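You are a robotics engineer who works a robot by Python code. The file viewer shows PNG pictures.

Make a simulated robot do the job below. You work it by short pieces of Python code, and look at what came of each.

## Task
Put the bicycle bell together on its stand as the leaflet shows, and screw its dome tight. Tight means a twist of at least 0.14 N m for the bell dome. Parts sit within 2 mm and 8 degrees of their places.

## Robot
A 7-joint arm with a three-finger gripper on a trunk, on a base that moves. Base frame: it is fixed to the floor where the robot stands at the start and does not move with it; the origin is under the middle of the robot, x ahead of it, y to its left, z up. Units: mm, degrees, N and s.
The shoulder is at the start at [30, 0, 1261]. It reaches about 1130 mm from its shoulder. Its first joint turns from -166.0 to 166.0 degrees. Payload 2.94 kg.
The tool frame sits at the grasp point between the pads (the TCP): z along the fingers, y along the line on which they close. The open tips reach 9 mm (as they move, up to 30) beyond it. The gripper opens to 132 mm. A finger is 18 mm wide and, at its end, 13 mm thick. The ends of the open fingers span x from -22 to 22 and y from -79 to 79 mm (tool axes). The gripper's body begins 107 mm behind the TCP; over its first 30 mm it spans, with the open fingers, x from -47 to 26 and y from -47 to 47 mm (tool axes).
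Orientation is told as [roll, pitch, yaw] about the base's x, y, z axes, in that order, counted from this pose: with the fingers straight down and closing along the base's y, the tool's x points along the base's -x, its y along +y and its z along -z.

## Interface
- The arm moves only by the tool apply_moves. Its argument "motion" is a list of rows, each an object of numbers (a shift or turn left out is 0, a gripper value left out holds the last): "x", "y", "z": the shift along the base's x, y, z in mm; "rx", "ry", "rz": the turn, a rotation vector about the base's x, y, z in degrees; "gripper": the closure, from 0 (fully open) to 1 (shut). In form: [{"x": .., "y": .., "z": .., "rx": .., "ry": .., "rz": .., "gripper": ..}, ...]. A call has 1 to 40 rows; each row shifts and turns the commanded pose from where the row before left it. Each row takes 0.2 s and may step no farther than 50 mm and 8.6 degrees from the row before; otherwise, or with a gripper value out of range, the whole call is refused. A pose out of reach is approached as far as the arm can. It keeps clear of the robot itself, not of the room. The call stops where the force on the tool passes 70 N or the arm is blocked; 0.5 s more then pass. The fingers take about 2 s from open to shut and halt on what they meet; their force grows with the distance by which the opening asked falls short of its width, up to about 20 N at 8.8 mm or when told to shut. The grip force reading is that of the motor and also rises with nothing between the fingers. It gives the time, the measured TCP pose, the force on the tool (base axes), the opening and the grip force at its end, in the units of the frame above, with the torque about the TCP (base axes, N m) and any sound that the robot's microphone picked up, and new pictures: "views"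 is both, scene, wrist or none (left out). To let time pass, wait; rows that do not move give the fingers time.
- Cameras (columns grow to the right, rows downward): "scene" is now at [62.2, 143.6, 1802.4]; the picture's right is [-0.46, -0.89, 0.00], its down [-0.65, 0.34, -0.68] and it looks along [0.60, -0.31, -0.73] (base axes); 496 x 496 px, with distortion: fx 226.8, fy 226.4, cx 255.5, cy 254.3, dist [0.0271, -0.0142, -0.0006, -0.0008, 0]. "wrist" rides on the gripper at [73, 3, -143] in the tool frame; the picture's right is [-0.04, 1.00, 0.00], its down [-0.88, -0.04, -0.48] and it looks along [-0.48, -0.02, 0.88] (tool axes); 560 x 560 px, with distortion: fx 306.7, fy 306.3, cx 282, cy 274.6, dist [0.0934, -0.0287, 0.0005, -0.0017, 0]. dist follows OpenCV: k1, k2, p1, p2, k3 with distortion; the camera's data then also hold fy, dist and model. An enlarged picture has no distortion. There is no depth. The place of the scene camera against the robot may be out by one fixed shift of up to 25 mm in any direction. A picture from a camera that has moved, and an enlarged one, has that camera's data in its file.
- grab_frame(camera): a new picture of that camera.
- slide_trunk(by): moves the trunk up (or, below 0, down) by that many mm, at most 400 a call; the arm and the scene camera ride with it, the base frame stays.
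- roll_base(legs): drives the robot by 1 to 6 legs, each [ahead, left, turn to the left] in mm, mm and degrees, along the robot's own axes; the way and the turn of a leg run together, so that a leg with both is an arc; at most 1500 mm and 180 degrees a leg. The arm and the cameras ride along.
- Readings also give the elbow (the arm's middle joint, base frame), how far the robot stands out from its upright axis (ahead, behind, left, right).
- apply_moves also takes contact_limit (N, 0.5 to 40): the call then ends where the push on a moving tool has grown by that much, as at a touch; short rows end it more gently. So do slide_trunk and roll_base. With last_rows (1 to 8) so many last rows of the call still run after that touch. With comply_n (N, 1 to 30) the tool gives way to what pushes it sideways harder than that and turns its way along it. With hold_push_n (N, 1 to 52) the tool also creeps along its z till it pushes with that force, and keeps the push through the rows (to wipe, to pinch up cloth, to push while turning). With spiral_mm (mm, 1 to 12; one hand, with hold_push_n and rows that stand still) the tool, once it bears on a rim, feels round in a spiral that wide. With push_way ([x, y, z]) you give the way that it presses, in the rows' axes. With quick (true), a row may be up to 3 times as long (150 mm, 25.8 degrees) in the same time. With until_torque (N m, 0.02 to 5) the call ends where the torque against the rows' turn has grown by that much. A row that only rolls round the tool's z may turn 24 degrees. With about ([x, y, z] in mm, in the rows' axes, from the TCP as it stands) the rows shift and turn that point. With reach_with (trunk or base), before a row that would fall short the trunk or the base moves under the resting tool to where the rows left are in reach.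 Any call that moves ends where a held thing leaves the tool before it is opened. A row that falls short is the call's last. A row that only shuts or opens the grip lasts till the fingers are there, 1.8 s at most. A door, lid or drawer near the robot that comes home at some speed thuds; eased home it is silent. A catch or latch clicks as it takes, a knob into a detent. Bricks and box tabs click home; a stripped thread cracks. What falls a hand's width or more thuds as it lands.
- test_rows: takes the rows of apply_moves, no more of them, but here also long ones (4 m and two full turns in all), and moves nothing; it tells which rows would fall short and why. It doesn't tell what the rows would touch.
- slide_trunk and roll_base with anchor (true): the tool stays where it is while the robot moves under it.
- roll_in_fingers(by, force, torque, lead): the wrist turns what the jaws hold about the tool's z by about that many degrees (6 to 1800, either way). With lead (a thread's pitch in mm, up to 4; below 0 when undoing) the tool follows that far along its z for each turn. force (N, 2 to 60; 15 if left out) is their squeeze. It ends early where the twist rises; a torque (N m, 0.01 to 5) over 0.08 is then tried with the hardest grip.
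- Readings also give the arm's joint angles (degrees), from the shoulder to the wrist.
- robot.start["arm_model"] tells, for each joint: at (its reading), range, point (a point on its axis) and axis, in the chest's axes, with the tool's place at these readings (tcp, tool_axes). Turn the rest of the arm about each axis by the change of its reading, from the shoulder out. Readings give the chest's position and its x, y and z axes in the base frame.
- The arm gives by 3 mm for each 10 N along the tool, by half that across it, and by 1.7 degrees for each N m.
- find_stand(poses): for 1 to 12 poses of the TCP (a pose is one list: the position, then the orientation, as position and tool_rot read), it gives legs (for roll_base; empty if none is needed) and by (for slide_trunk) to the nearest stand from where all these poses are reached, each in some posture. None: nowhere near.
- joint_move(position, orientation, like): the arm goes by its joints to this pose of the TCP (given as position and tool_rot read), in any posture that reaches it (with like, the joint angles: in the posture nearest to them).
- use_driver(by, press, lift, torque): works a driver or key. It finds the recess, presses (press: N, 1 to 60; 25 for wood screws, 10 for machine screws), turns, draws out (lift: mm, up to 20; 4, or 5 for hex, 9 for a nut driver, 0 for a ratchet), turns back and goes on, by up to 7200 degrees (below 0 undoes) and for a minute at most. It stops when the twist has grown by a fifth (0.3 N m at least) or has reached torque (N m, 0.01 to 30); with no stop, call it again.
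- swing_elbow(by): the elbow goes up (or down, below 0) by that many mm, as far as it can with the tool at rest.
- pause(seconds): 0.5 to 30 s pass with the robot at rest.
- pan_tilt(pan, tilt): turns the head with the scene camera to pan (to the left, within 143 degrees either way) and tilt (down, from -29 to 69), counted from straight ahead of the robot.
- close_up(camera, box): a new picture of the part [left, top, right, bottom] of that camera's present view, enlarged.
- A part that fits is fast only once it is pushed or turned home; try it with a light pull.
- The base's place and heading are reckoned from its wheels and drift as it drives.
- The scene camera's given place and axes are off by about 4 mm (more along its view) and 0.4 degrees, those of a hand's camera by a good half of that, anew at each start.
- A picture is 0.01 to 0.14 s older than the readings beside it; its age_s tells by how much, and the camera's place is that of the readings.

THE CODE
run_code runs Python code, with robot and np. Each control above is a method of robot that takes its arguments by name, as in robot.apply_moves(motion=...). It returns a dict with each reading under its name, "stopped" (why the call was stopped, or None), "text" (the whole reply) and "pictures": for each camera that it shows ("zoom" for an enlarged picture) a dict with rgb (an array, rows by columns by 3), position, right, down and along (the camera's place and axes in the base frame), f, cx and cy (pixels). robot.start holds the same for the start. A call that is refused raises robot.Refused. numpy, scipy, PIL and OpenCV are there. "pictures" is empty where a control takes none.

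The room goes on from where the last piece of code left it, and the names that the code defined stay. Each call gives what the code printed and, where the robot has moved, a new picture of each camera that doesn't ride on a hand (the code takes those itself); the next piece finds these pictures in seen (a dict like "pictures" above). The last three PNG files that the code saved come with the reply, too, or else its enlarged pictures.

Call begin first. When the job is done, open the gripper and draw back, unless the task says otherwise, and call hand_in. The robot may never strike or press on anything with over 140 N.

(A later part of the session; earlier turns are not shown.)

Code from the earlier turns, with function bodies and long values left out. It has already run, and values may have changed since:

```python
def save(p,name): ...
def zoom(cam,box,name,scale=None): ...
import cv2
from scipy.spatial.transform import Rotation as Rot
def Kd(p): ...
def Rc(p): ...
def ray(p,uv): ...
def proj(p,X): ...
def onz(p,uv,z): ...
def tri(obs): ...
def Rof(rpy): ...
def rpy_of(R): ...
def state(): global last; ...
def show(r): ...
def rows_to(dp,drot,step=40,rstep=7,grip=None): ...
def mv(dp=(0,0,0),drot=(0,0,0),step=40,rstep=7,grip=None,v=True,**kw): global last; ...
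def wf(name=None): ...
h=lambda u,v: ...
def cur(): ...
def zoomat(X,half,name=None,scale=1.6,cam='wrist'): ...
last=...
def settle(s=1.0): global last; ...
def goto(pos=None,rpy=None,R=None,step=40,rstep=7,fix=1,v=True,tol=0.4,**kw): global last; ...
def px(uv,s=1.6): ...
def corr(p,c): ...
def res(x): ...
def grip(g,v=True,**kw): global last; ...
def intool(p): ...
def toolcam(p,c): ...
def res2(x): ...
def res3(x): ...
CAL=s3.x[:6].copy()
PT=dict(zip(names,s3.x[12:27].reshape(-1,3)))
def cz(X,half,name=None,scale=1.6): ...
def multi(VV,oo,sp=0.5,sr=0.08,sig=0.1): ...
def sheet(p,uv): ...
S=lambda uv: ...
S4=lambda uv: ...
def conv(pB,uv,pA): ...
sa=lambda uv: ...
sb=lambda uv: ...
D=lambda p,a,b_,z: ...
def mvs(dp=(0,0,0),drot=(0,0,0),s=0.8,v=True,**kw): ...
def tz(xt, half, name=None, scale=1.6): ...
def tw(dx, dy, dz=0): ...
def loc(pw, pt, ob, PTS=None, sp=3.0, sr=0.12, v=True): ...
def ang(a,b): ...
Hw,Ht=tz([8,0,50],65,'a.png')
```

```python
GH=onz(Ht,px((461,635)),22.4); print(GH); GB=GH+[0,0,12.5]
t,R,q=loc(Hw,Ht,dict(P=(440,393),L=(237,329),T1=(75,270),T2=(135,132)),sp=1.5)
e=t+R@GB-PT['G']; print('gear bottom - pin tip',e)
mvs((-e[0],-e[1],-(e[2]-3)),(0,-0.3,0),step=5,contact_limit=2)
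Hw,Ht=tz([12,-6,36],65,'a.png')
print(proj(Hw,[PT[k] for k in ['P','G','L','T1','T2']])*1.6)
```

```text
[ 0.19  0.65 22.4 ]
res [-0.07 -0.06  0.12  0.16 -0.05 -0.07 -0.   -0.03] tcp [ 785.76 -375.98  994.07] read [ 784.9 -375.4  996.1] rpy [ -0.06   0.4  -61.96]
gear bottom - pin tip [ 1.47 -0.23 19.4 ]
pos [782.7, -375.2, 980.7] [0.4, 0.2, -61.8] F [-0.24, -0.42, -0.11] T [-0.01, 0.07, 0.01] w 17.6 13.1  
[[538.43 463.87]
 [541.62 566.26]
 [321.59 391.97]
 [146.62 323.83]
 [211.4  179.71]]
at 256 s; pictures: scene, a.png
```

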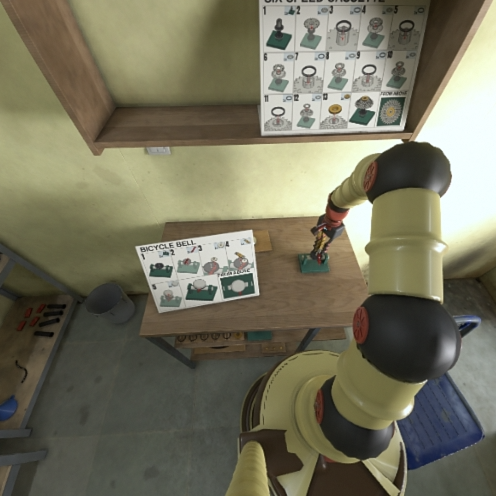

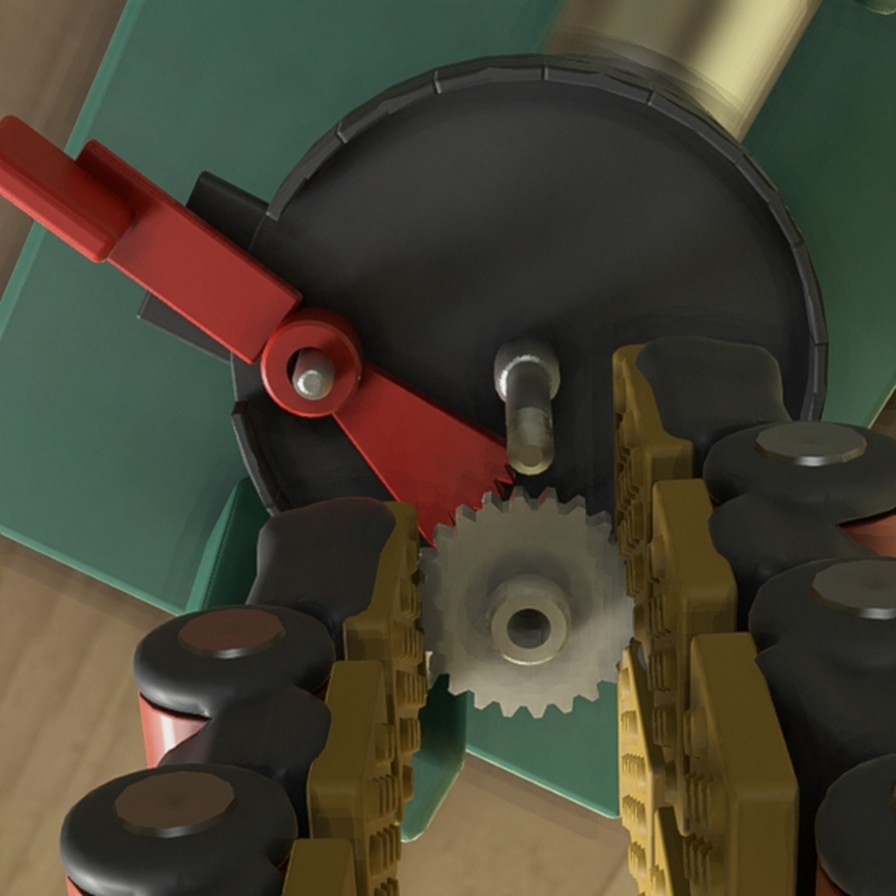

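```python
t,R,q=loc(Hw,Ht,dict(P=(531,455),L=(312,383),T1=(137,317),T2=(203,172)),sp=1.5)
e=t+R@GB-PT['G']; print('gear bottom - pin tip',e)
mvs((-e[0],-e[1],-(e[2]-1.5)),step=2)
Hw,Ht=tz([12,-6,36],65,'a.png')
# automatic tracking of the stand's features by templates
def track(pref,uvs,pnew,half=14,srch=40):
    # pref,pnew: world cams with rgb ; uvs in 896 px
    A=cv2.resize(pref['rgb'],(896,896),interpolation=cv2.INTER_CUBIC);B=cv2.resize(pnew['rgb'],(896,896),interpolation=cv2.INTER_CUBIC)
    out={}
    for n,uv in uvs.items():
        u,v=[int(round(c)) for c in uv]; T=A[v-half:v+half+1,u-half:u+half+1]
        g=(proj(pnew,PT[n])+.5)*1.6-.5; gu,gv=[int(round(c)) for c in g]
        x0,y0=max(0,gu-srch-half),max(0,gv-srch-half)
        M=cv2.matchTemplate(B[y0:gv+srch+half+1,x0:gu+srch+half+1],T,cv2.TM_CCOEFF_NORMED)
        _,mx,_,l=cv2.minMaxLoc(M); out[n]=(x0+l[0]+half+uv[0]-u,y0+l[1]+half+uv[1]-v); 
        if mx<0.8: print('weak',n,mx); del out[n]
    return out
REF=(q,dict(P=(531,455),L=(312,383),T1=(137,317),T2=(203,172)))
ob=track(*REF,Hw); print(ob)
t,R,q=loc(Hw,Ht,ob,sp=1.5)
e=t+R@GB-PT['G']; print('gear bottom - pin tip',e)
```

```text
res [-0.08  0.03  0.09  0.1   0.07 -0.07 -0.07 -0.06] tcp [ 783.32 -375.54  979.26] read [ 782.7 -375.2  980.7] rpy [  0.28   0.27 -61.86]
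gear bottom - pin tip [-0.76  0.25  4.59]
pos [783.5, -374.7, 977.2] [0.4, 0.2, -61.8] F [-0.04, 0.0, -0.06] T [-0.02, 0.0, -0.02] w 17.6 13.2  
{'P': (524, 473), 'L': (302, 398), 'T1': (126, 331), 'T2': (192, 184)}
res [-0.08 -0.    0.13  0.12  0.02 -0.09 -0.07 -0.02] tcp [ 783.61 -374.8   976.35] read [ 783.5 -374.7  977.2] rpy [  0.36   0.18 -61.85]
gear bottom - pin tip [-0.39  0.96  1.68]
at 258 s; pictures: scene, a.png
```

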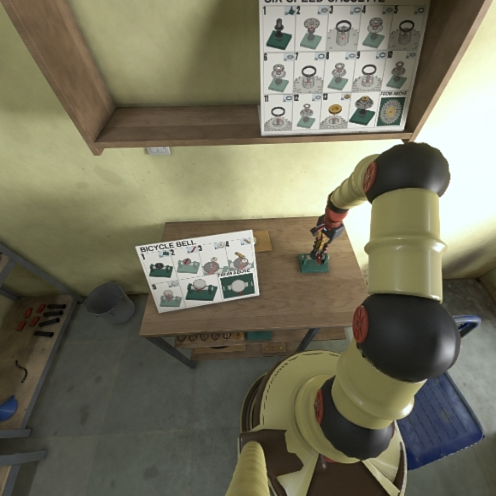

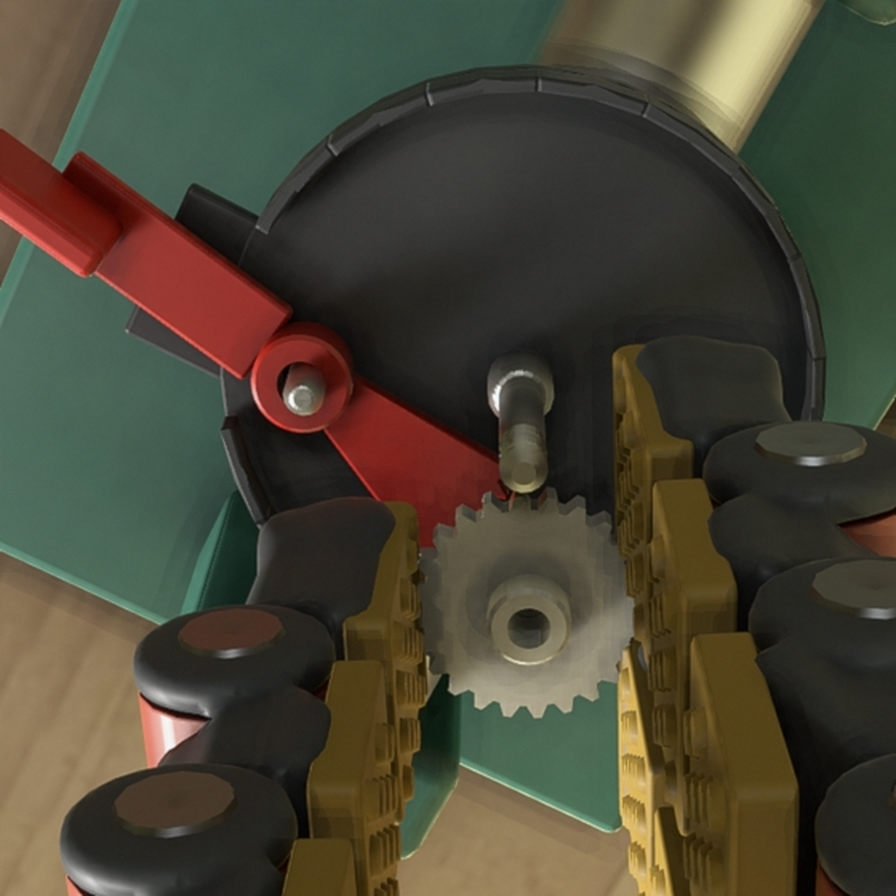

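```python
def look(xt,half,off,tgt,name=None):
    global Hw,Ht
    Hw,Ht=tz(xt,half,name)
    ob=track(*REF,Hw)
    t,R,q=loc(Hw,Ht,ob,sp=1.5,v=False)
    e=t+R@off-tgt; print('   err',e,len(ob)); return e
for i in range(5):
    if np.hypot(e[0],e[1])<0.3: break
    mvs((-e[0]*.8,-e[1]*.8,0),v=False)
    e=look([12,-6,36],65,GB,PT['G'])
for i in range(5):
    mvs((-e[0]*.5,-e[1]*.5,-1.2))
    e=look([12,-6,36],65,GB,PT['G'],'a.png')
    if np.linalg.norm(last['mean force'])>1.3: break
```

```text
err [-0.38  0.39  0.85] 4
   err [-0.39  0.47  1.02] 4
   err [-0.04  0.35  0.65] 4
   err [0.17 0.01 0.21] 4
pos [784.2, -376.8, 975.3] [0.1, 0.4, -61.9] F [-3.0, 2.51, 1.11] T [0.07, 0.11, 0.01] w 17.6 12.9  
   err [0.19 0.03 0.09] 4
at 264 s; pictures: scene, a.png
```

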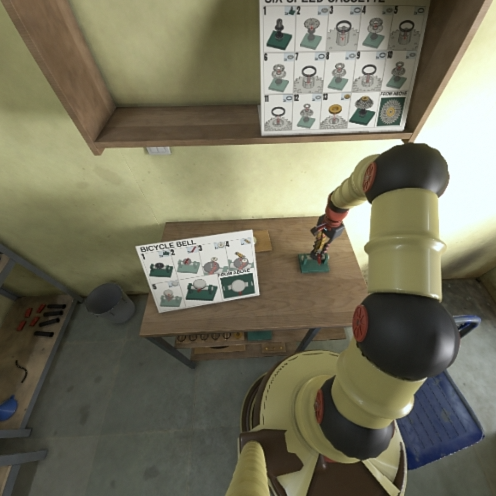

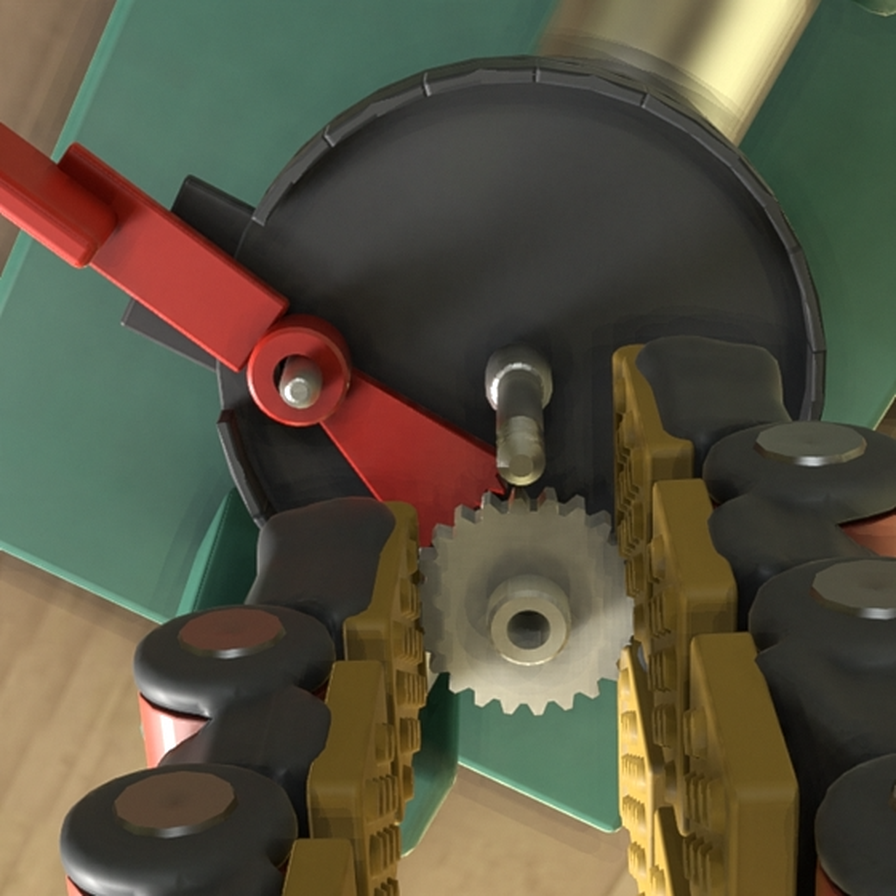

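```python
def yield_(k=0.15,lim=0.7,dead=0.7):
    F=np.array(last['mean force'][:2]); n=np.linalg.norm(F)
    if n<dead: return np.zeros(2)
    return F/n*min(lim,k*n)
for i in range(3):
    d=yield_()
    if not d.any(): break
    mvs((d[0],d[1],0))
    e=look([12,-6,36],65,GB,PT['G'],'a.png')
for i in range(4):
    d=yield_()
    mvs((d[0],d[1],-0.8))
    e=look([12,-6,36],65,GB,PT['G'],'a.png')
    if last['mean force'][2]>1.5: break
```

```text
pos [784.2, -375.2, 974.9] [0.2, 0.3, -61.9] F [-1.55, 1.11, 0.76] T [0.03, 0.05, 0.0] w 17.6 13.3  
   err [ 0.18  0.21 -0.06] 4
pos [784.2, -375.2, 974.8] [0.2, 0.3, -61.9] F [-0.9, 0.88, 0.32] T [0.0, 0.01, -0.02] w 17.6 12.8  
   err [ 0.18  0.23 -0.05] 4
pos [782.1, -376.4, 975.1] [0.4, 0.2, -61.8] F [0.58, 2.33, 0.52] T [0.08, -0.05, 0.0] w 17.6 13.1  
   err [-0.4  -0.05 -0.84] 4
pos [782.8, -375.9, 973.8] [0.3, 0.3, -61.7] F [0.02, 0.73, 0.75] T [0.01, 0.01, 0.04] w 17.6 12.6  
   err [-0.32  0.13 -1.61] 4
pos [782.6, -375.5, 973.4] [0.3, 0.3, -61.7] F [0.17, 0.74, 0.26] T [0.02, -0.02, 0.02] w 17.6 12.9  
   err [-0.13  0.2  -2.3 ] 4
pos [782.8, -376.5, 972.1] [0.4, 0.2, -61.8] F [1.05, 0.82, 0.1] T [0.03, -0.04, -0.01] w 17.6 13.0  
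   err [-0.65  0.35 -2.76] 4
pos [783.0, -375.6, 970.8] [0.2, 0.2, -61.7] F [0.12, 0.84, 0.31] T [0.0, -0.04, 0.02] w 17.6 13.4  
   err [-0.5   0.29 -3.47] 4
at 272 s; pictures: scene, a.png
```

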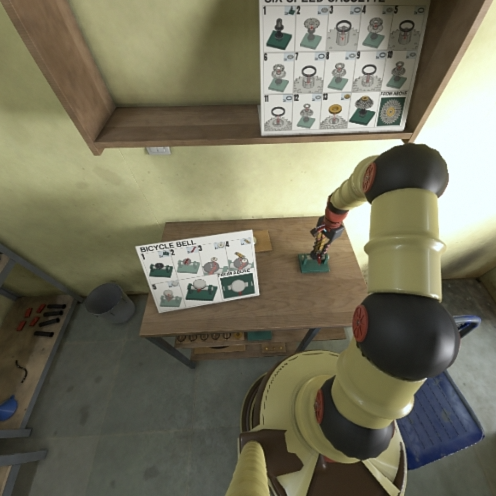

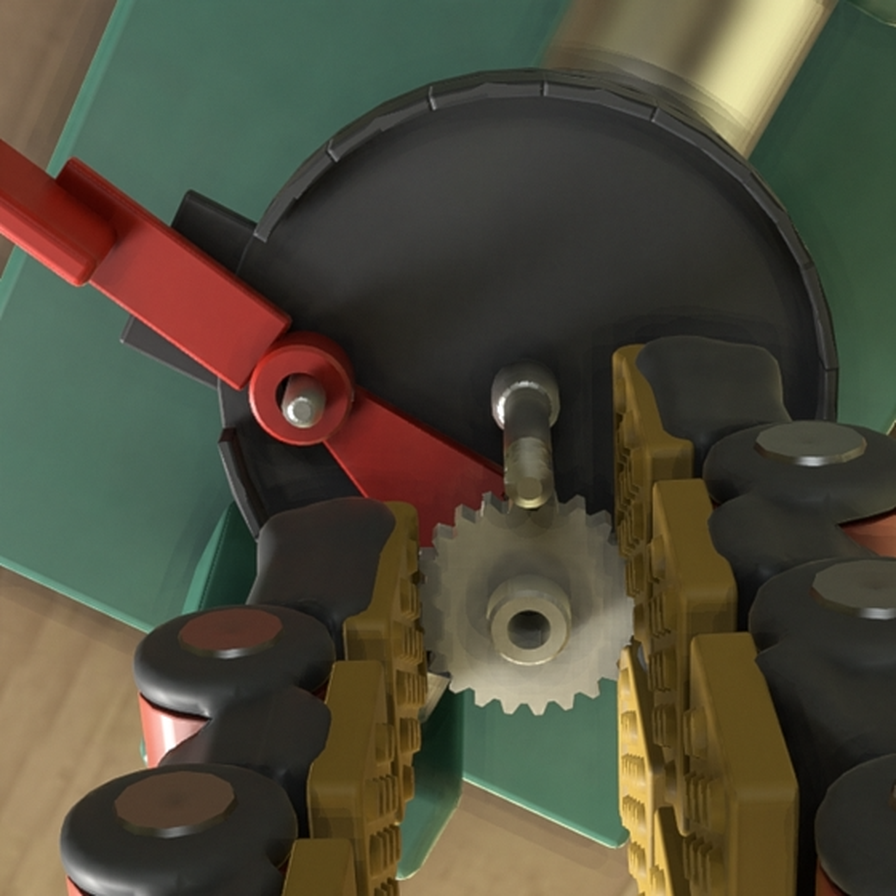

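```python
for i in range(12):
    d=yield_()
    mvs((d[0],d[1],-0.9))
    e=look([12,-6,36],65,GB,PT['G'],'a.png')
    F=last['mean force']
    if F[2]>1.0+0.3*np.hypot(F[0],F[1]): break
```

```text
pos [784.3, -374.9, 970.0] [0.2, 0.2, -61.7] F [-0.06, -0.02, 0.09] T [0.02, 0.0, 0.01] w 17.6 12.8  
   err [-0.21  0.59 -5.  ] 4
pos [783.5, -375.7, 970.3] [0.2, 0.2, -61.7] F [0.01, 0.27, 0.0] T [-0.03, 0.03, -0.01] w 17.6 13.0  
   err [-0.11  0.46 -5.65] 4
pos [783.8, -375.9, 967.9] [0.2, 0.2, -61.7] F [-0.1, 0.77, 0.13] T [0.02, 0.03, 0.01] w 17.6 13.2  
   err [-0.44  0.41 -7.  ] 4
pos [783.8, -375.1, 967.6] [0.2, 0.2, -61.7] F [-0.13, 0.81, 0.03] T [0.02, 0.01, -0.03] w 17.6 12.8  
   err [-0.36  0.39 -7.95] 4
pos [783.6, -375.6, 967.3] [0.2, 0.2, -61.7] F [-0.09, 0.86, 0.16] T [0.03, 0.02, 0.0] w 17.6 13.0  
   err [-0.2   0.52 -8.25] 4
pos [783.7, -376.0, 966.0] [0.2, 0.2, -61.7] F [-0.35, 1.46, 0.35] T [0.03, 0.04, -0.02] w 17.6 12.8  
   err [-0.19  0.61 -9.56] 4
pos [783.9, -375.6, 965.7] [0.1, 0.1, -61.7] F [-1.12, -1.84, 2.23] T [-0.1, 0.05, 0.0] w 17.6 13.1  
   err [ -0.05   0.82 -10.  ] 4
at 282 s; pictures: scene, a.png
```

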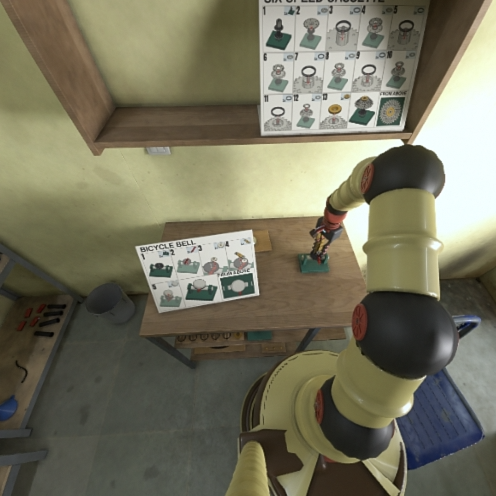

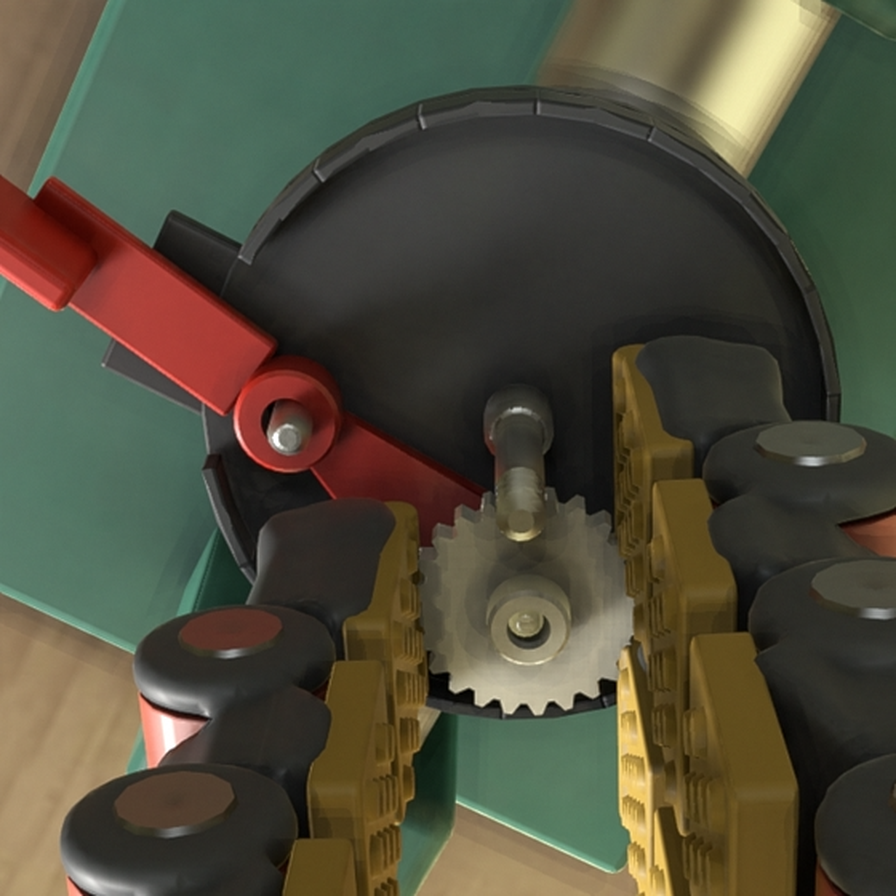

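```python
mvs((-0.1,-0.2,1.6))
e=look([12,-6,36],65,GB,PT['G'])
grip(0.81)
e=look([12,-6,36],65,GB,PT['G'],'a.png')
mvs((0,0,30),step=5)
grip(0.5)
GA=cz([776,-368,935],62,'b.png')
```

```text
pos [784.0, -375.7, 965.7] [0.1, 0.2, -61.8] F [-1.97, -2.1, 0.85] T [-0.1, 0.03, 0.01] w 17.6 13.3  
   err [ 0.01  0.89 -9.85] 4
g 0.81 width 24.9 force 0.1 [785.9, -374.6, 964.9] [-0.06, -0.24, 0.31]
   err [ 0.76  1.38 -9.68] 4
pos [783.6, -374.3, 996.3] [0.4, 0.5, -61.8] F [0.08, 0.02, 0.07] T [0.05, 0.0, -0.03] w 24.9 0.1  
g 0.5 width 65.4 force 0.1 [783.4, -373.9, 996.4] [0.1, 0.01, 0.13]
at 289 s; pictures: scene, a.png, b.png
```

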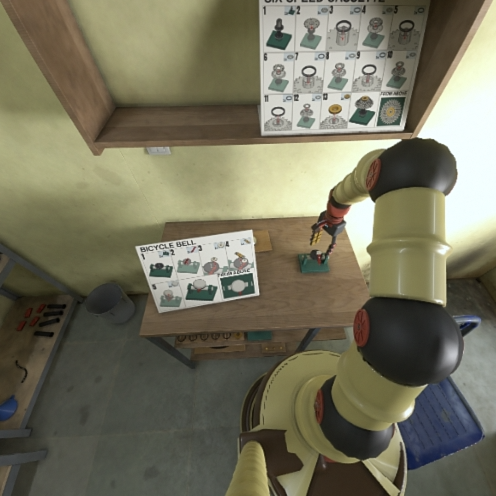

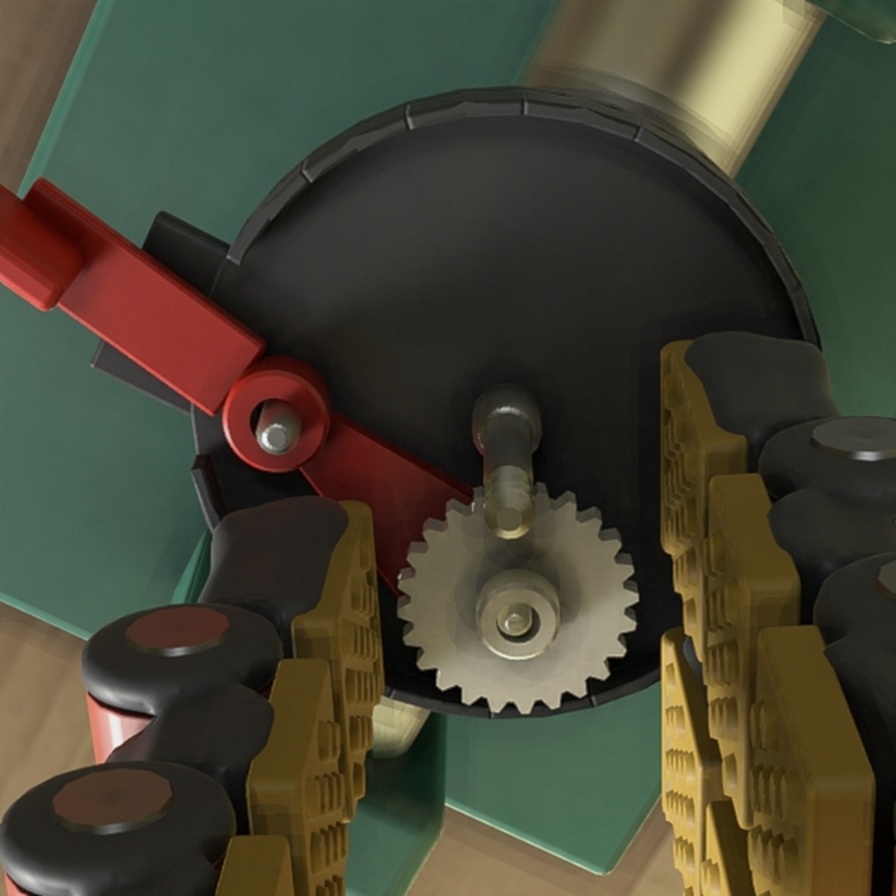

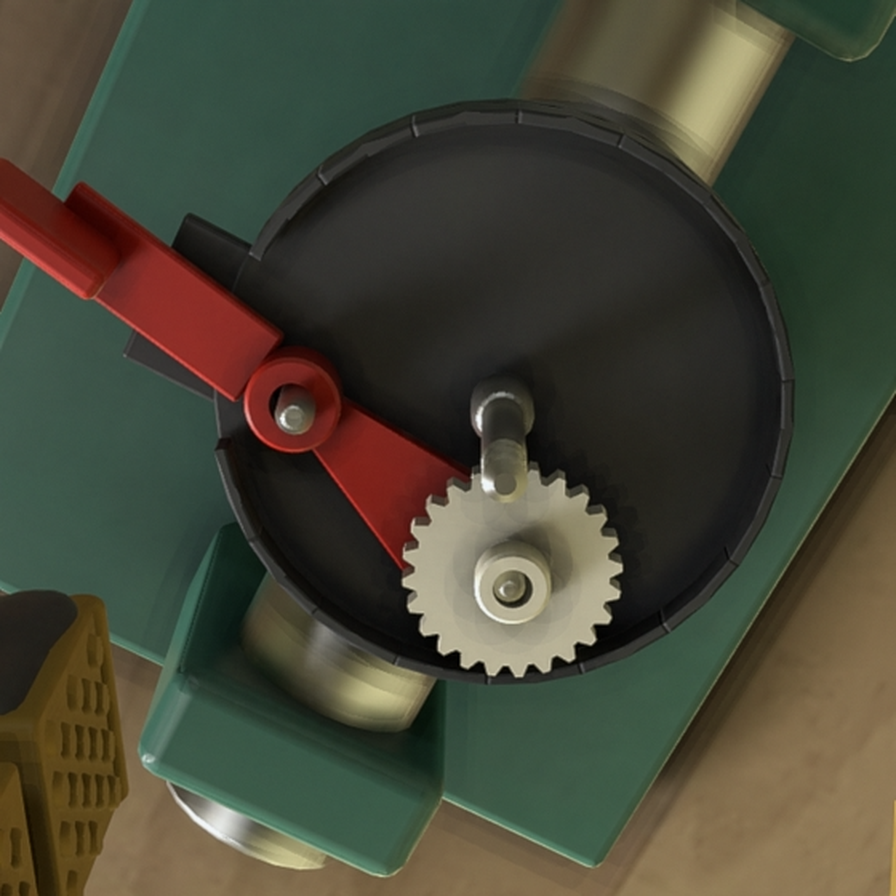

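```python
grip(0.0)
goto([776,-400,1000],[0,0,90],fix=0,v=False)
Rs=Rot.from_euler('x',40,degrees=True).as_matrix()@Rof([0,0,90])
goto([772,-420,962],R=Rs,fix=0,step=15); print(last['joint angles'])
GB1=cz([768,-368,935],55,'a.png')
goto([760,-400,1000],[0,0,45],fix=0,v=False)
goto([722,-366,962],[0,-40,0],fix=0,step=15); print(last['joint angles'])
GB2=cz([772,-368,935],55,'b.png')
```

```text
g 0.0 width 132.1 force 0.0 [783.2, -373.6, 996.3] [0.27, -0.21, 0.04]
{'stopped': None, 't': 300.0, 'position': [771.4, -418.6, 961.7], 'tool_rot': [-0.6, -40.0, 89.9], 'wrist_force': [-0.3, -0.3, 0.1], 'ft_torque': [-0.03, -0.01, -0.01], 'grip_width': 132.1, 'finger_force': 0.1}
[33.5, 40.7, 31.9, 67.0, 35.6, 68.8, -145.1]
{'stopped': None, 't': 308.0, 'position': [722.8, -365.6, 962.7], 'tool_rot': [0.2, -39.7, -0.2], 'wrist_force': [0.3, 0.0, -1.1], 'ft_torque': [-0.02, 0.03, 0.02], 'grip_width': 132.1, 'finger_force': 0.0}
[23.2, -26.6, 95.8, 79.2, 111.4, 15.8, -130.2]
at 308 s; pictures: scene, a.png, b.png
```

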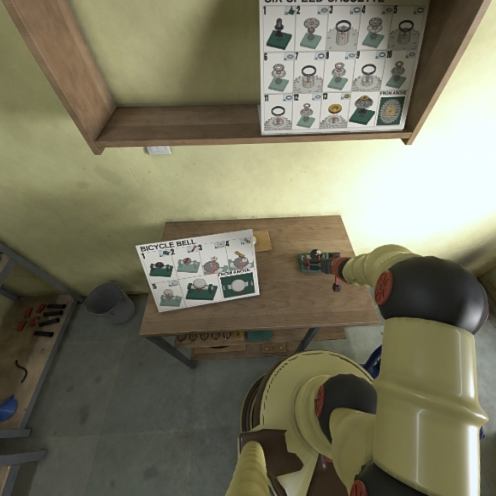

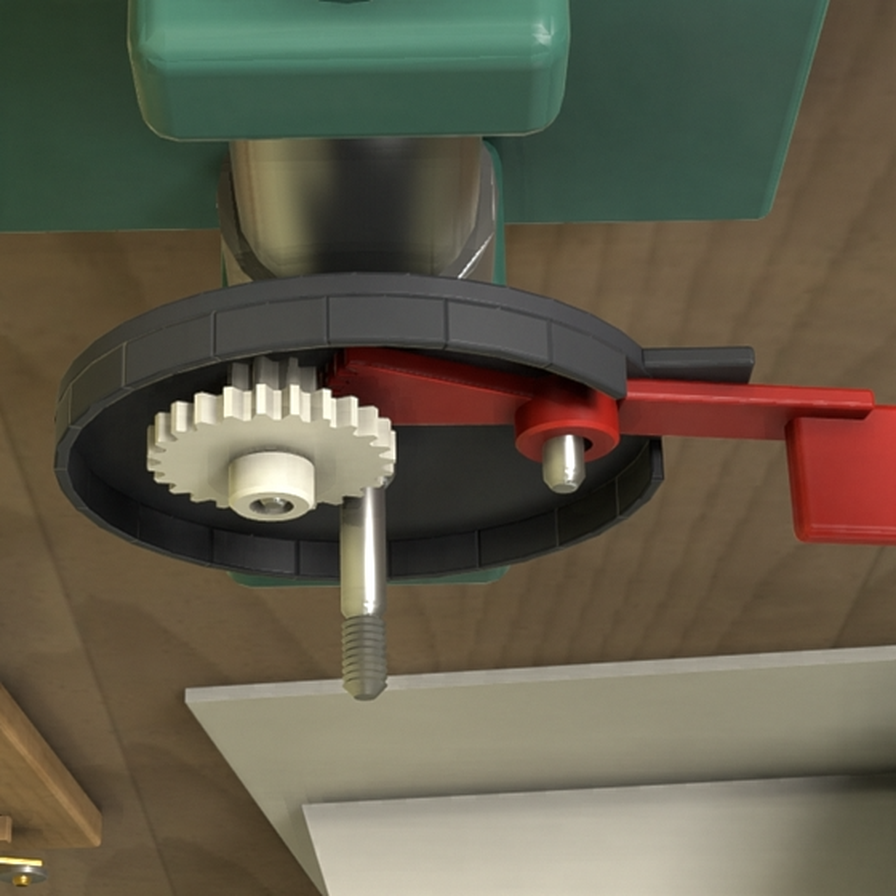

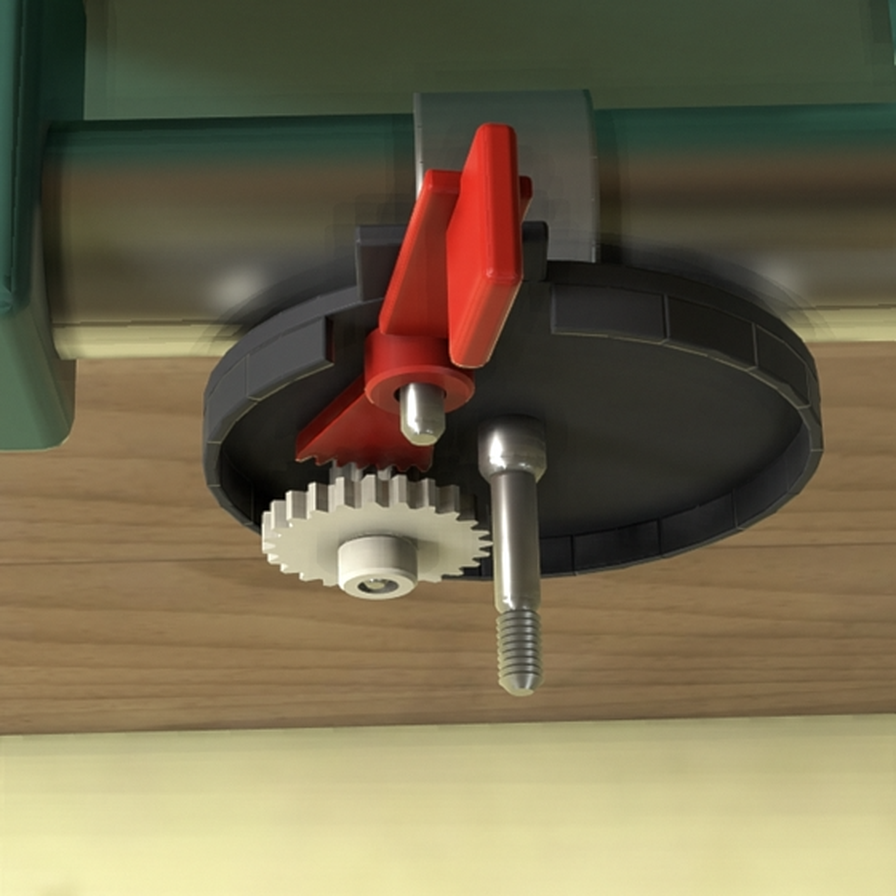

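```python
_,_,qa=loc(GA,toolcam(GA,CAL),dict(P=(504,484),L=(292,416),G=(509,586),T1=(124,355),T2=(188,213)),sp=1.5)
_,_,qb=loc(GB1,toolcam(GB1,CAL),dict(P=(365,695),L=(564,488),T1=(753,365)),sp=1.5)
_,_,qc=loc(GB2,toolcam(GB2,CAL),dict(P=(521,691),L=(422,441),T1=(357,241),T2=(547,238)),sp=1.5)
print('gear hub top',tri([(qa,px((513,588))),(qb,px((272,505))),(qc,px((377,585)))]),PT['G'])
print('lever hub top',tri([(qa,px((291,405))),(qb,px((567,436))),(qc,px((420,388)))]))
def onaxis(q,uv,xy):
    o,v=ray(q,px(uv)); s=((np.array(xy[:2])-o[:2])@v[:2])/(v[:2]@v[:2]); return o+s*v
for n,uv in [('post foot',(511,428)),('collar top',(513,468)),('thread start',(518,606))]: print(n,onaxis(qc,uv,PT['P']))
print('disc top',onaxis(qc,(377,544),PT['G']),onaxis(qb,(272,459),PT['G']))
r=mv((0,0,35),step=10)
r=robot.joint_move(position=[730,-366,1060],orientation=[0,0,30],like=[15,18,30,90,0,40,-45]); last=r; print(r['text'])
```

```text
res [-0.07 -0.18  0.22  0.16 -0.06  0.14  0.02 -0.1  -0.1  -0.02] tcp [ 783.8  -374.07  996.69] read [ 783.4 -373.9  996.4] rpy [  0.38   0.46 -61.93]
res [ 0.16  0.28 -0.04  0.22 -0.12 -0.5 ] tcp [ 771.63 -425.64  961.08] read [ 771.4 -418.6  961.7] rpy [ -1.12 -39.98  90.44]
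res [-0.09  0.16  0.16  0.14  0.08 -0.1  -0.15 -0.19] tcp [ 715.5  -365.98  962.68] read [ 722.8 -365.6  962.7] rpy [  0.18 -39.81  -0.14]
gear hub top (array([ 785.12, -375.02,  939.71]), [0.09, 0.16, 0.14]) [ 784.63 -375.09  939.77]
lever hub top (array([ 759.48, -370.04,  931.88]), [0.11, 0.12, 0.17])
post foot [ 777.74 -362.15  927.48]
collar top [ 777.74 -362.11  931.52]
thread start [ 777.74 -362.17  945.05]
disc top [ 784.63 -375.03  935.68] [ 785.24 -375.14  935.58]
{'stopped': None, 't': 309.2, 'position': [722.0, -365.5, 996.4], 'tool_rot': [0.2, -39.7, -0.3], 'wrist_force': [0.1, -0.3, 0.6], 'ft_torque': [-0.01, 0.06, 0.01], 'grip_width': 132.1, 'finger_force': 0.1}
t: 312.6
position: [730.2, -365.9, 1060.3]
tool_rot: [0.1, 0.0, 30.0]
wrist_force: [-0.1, 0.6, -1.1]
ft_torque: [0.04, -0.06, 0.02]
grip_width: 132.1
finger_force: 0.1
joint angles: [15.8, 8.8, 42.3, 86.9, 0.2, 41.8, -46.0]
elbow: [429.2, -283.8, 1614.5]
trunk travel left (down, up): [-341.0, 199.0]
robot x, y, heading: [168.0, -214.8, -0.2]
stands out: [618.0, 287.0, 272.0, 270.0]
chest position: [178.5, -219.3, 1280.3]
chest axes: [[1.0, -0.0014, -0.0044], [0.0014, 1.0, 0.0002], [0.0044, -0.0002, 1.0]]
head pan, tilt: [-4.9, 55.0]
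at 313 s; pictures: scene
```

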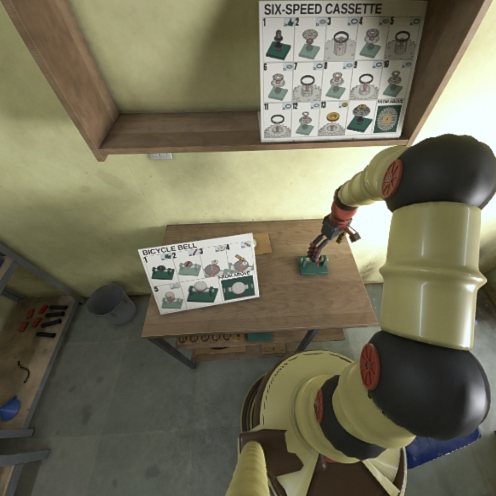

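```python
settle()
goto([800,-320,1015],[0,0,60],fix=0,v=False)
grip(0.82)
goto([905,-170,990],[0,0,120],fix=0,v=False)
goto([905,-30,965],[0,0,155.6],fix=0,v=False,step=30)
goto([891,-4.5,935],[0,0,155.6],fix=0,step=15); print(last['elbow'],last['joint angles'])
Hw,Ht=tz([0,0,55],55,'a.png')
```

```text
g 0.82 width 24.0 force 0.0 [800.9, -319.4, 1015.4] [0.29, -0.13, 0.01]
{'stopped': None, 't': 327.6, 'position': [889.8, -5.1, 934.0], 'tool_rot': [-0.1, 0.2, 155.6], 'wrist_force': [-0.4, 0.5, -0.3], 'ft_torque': [0.01, 0.0, 0.02], 'grip_width': 24.0, 'finger_force': 0.2}
[563.7, -109.6, 1452.4] [-17.3, 41.6, 32.8, 57.6, -0.1, 47.4, -138.3]
at 328 s; pictures: scene, a.png
```

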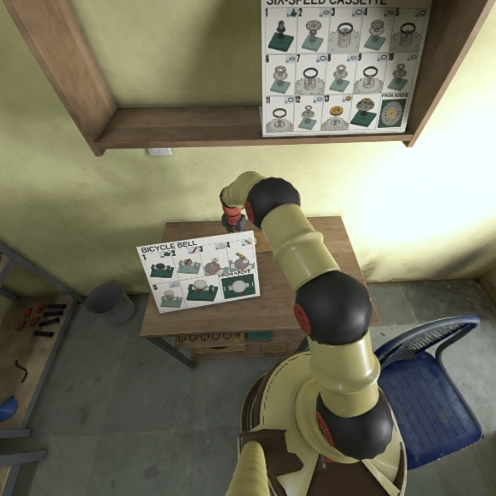

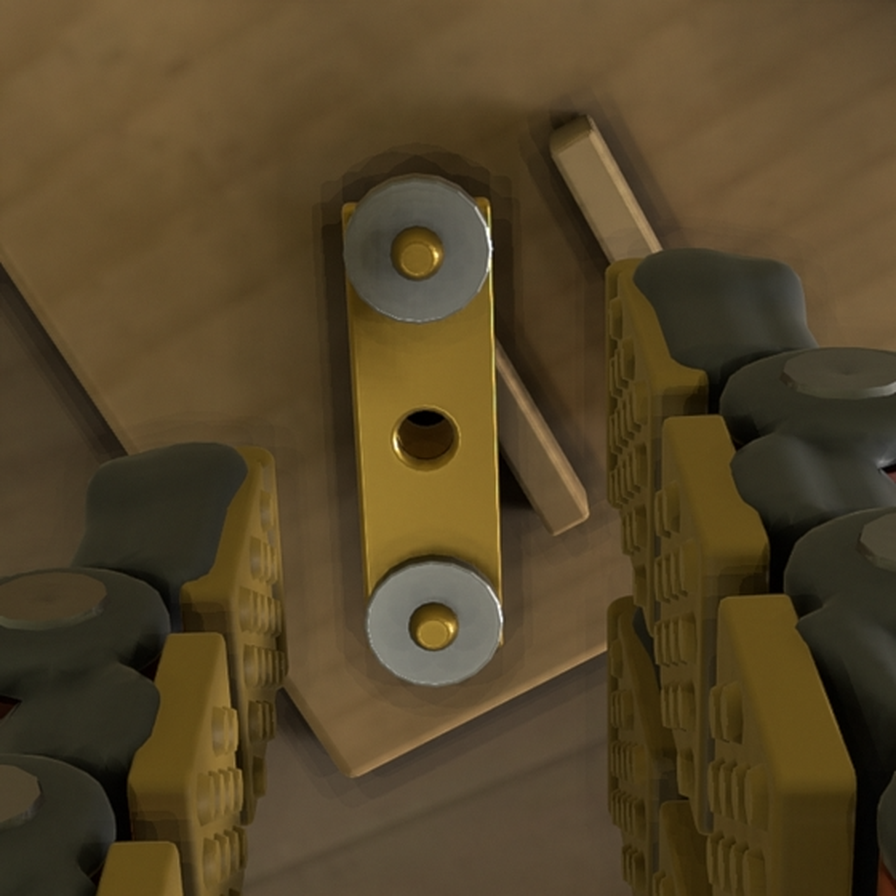

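```python
for z in [56,57.5,59]:
    a,b=onz(Ht,px((417,260)),z-2.5),onz(Ht,px((434,633)),z-2.5)
    print(z,onz(Ht,px((426,439)),z),(a+b)/2,np.linalg.norm(a-b),ang(b,a))
g=onz(Ht,px((426,439)),57.5)
grip(0.855)
mvs(tw(g[0],g[1],-22),step=8,contact_limit=3)
Hw,Ht=tz([0,0,34],55,'a.png')
```

```text
56 [-0.09 -1.54 56.  ] [-0.42 -1.57 53.5 ] 32.62313136037125 -0.16200462340616836
57.5 [-0.64 -1.57 57.5 ] [-0.98 -1.59 55.  ] 32.872939467110896 -0.16200462340617033
59 [-1.18 -1.59 59.  ] [-1.54 -1.62 56.5 ] 33.12274757385057 -0.1620046234061691
g 0.855 width 19.2 force 0.2 [890.1, -5.0, 934.0] [0.18, 0.13, -0.14]
pos [890.7, -3.9, 912.4] [0.1, 0.2, 155.5] F [0.09, 0.0, -0.44] T [0.0, 0.03, 0.0] w 19.2 0.0
at 331 s; pictures: scene, a.png
```

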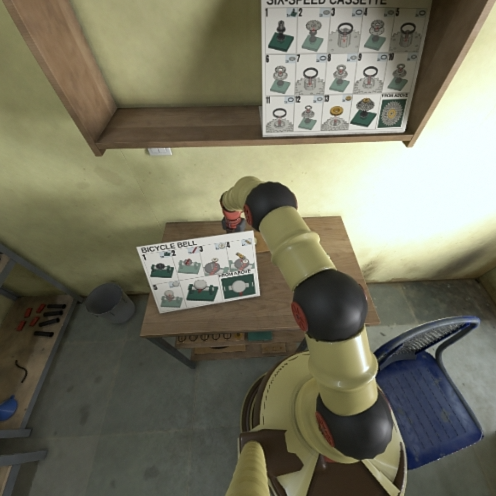

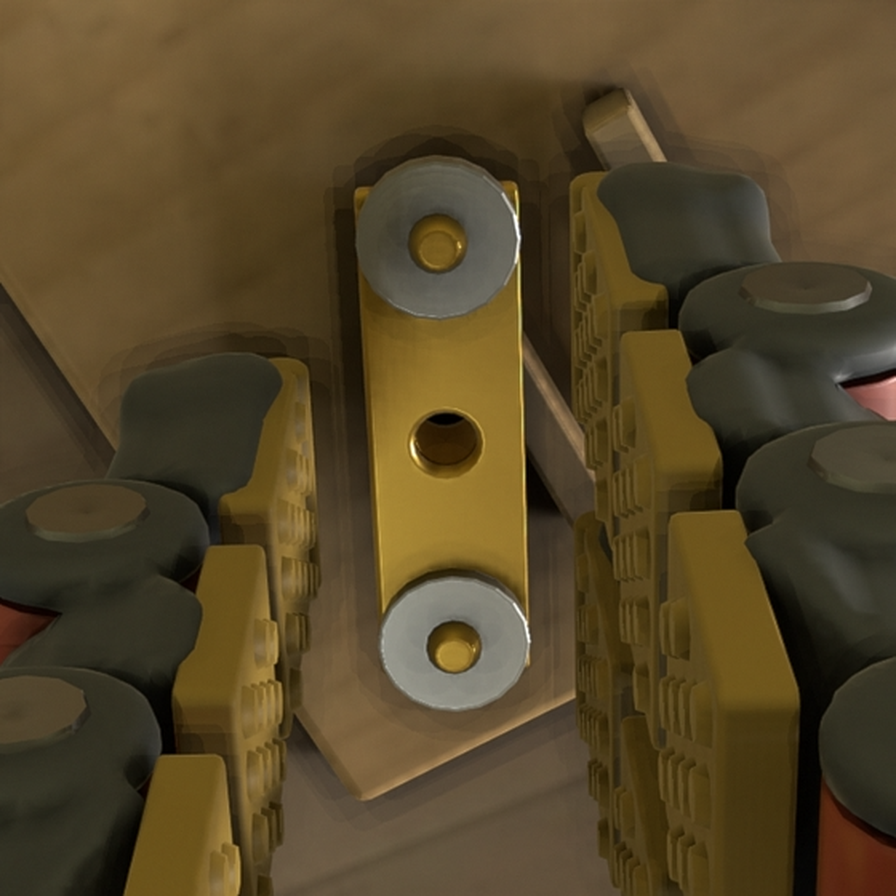

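```python
for z in [35,36.5]:
    a,b=onz(Ht,px((437,248)),z-2.5),onz(Ht,px((454,653)),z-2.5)
    print(z,onz(Ht,px((446,443)),z),(a+b)/2,np.linalg.norm(a-b),ang(b,a))
mvs((0,0,-5),step=2.5,contact_limit=3)
for i in range(10):
    mvs((0,0,-0.8))
    if last['mean force'][2]>1.0: break
Hw,Ht=tz([0,0,27],55,'a.png')
```

```text
35 [ 0.07  0.03 35.  ] [-0.18 -0.01 32.5 ] 32.83169593370218 -0.13941036846463029
36.5 [-0.54  0.01 36.5 ] [-0.8  -0.02 34.  ] 33.11328884346971 -0.13941036846463012
pos [890.2, -2.8, 908.5] [0.1, 0.2, 155.5] F [-0.19, -0.09, 0.02] T [0.02, -0.03, 0.02] w 19.2 0.1  
pos [891.0, -3.8, 907.9] [0.1, 0.2, 155.5] F [0.03, -0.07, -0.08] T [0.02, 0.0, -0.03] w 19.2 0.1  
pos [891.1, -3.8, 907.8] [0.1, 0.2, 155.5] F [-0.2, 0.1, 0.07] T [-0.04, -0.01, -0.05] w 19.2 0.1  
pos [889.4, -2.9, 905.8] [0.1, 0.2, 155.5] F [-0.32, 0.18, -0.1] T [-0.02, 0.0, 0.0] w 19.2 0.1  
pos [889.7, -3.0, 905.7] [0.1, 0.2, 155.5] F [0.51, -0.09, 0.23] T [0.01, 0.02, 0.01] w 19.2 0.1  
pos [889.7, -3.0, 905.7] [0.1, 0.2, 155.5] F [0.08, 0.22, -0.01] T [-0.02, 0.0, -0.02] w 19.2 0.1  
pos [889.6, -3.4, 904.1] [0.1, 0.2, 155.5] F [-0.47, -0.08, 1.03] T [-0.06, -0.03, 0.02] w 19.2 0.0
at 341 s; pictures: scene, a.png
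```

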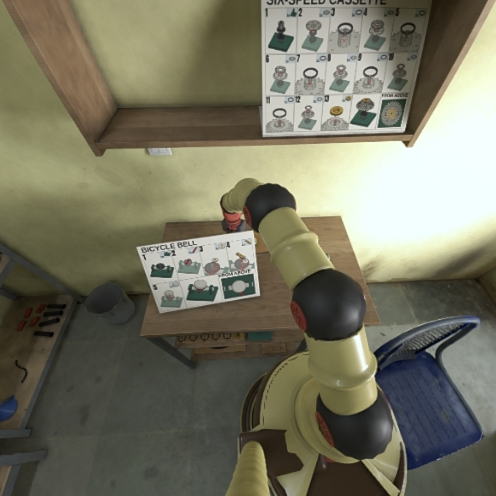

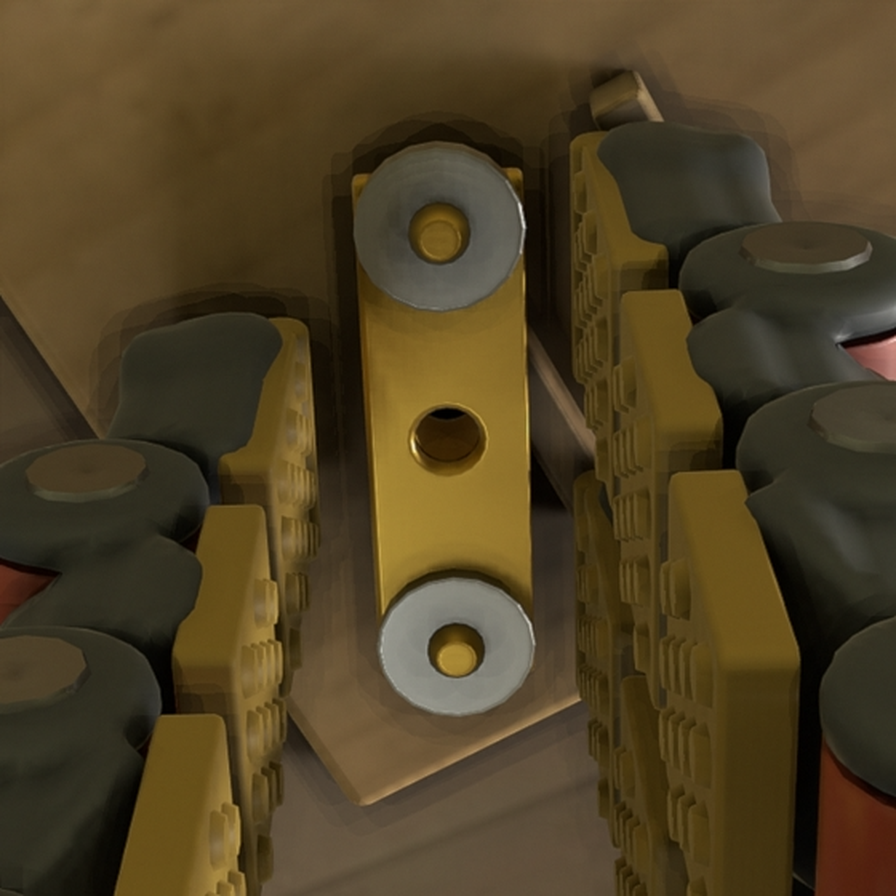

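```python
z=27.3
a,b=onz(Ht,px((439,239)),z-2.5),onz(Ht,px((457,657)),z-2.5)
print(z,onz(Ht,px((448,440)),z),(a+b)/2,np.linalg.norm(a-b),ang(b,a))
grip(0.89)
for i in range(3):
    if last['mean force'][2]>0.8: break
    mvs((0,0,-0.5))
Hw,Ht=tz([0,0,27],55,'a.png')
grip(0.98)
Hw,Ht=tz([0,0,27],55,'b.png')
```

```text
27.3 [ 0.29  0.14 27.3 ] [ 0.03  0.15 24.8 ] 32.89717809188219 -0.20656271350632233
g 0.89 width 14.0 force 0.1 [889.9, -3.2, 903.7] [-0.09, -0.19, 0.43]
pos [889.8, -3.3, 903.7] [0.1, 0.3, 155.5] F [0.16, 0.12, -0.11] T [0.01, 0.02, -0.01] w 14.0 0.0  
pos [889.4, -3.2, 903.6] [0.0, 0.4, 155.5] F [1.47, -0.61, 2.27] T [-0.04, 0.03, 0.0] w 14.0 0.1  
g 0.98 width 12.2 force 18.6 [888.6, -2.6, 902.7] [-0.56, -0.73, 2.88]
at 346 s; pictures: scene, a.png, b.png
```

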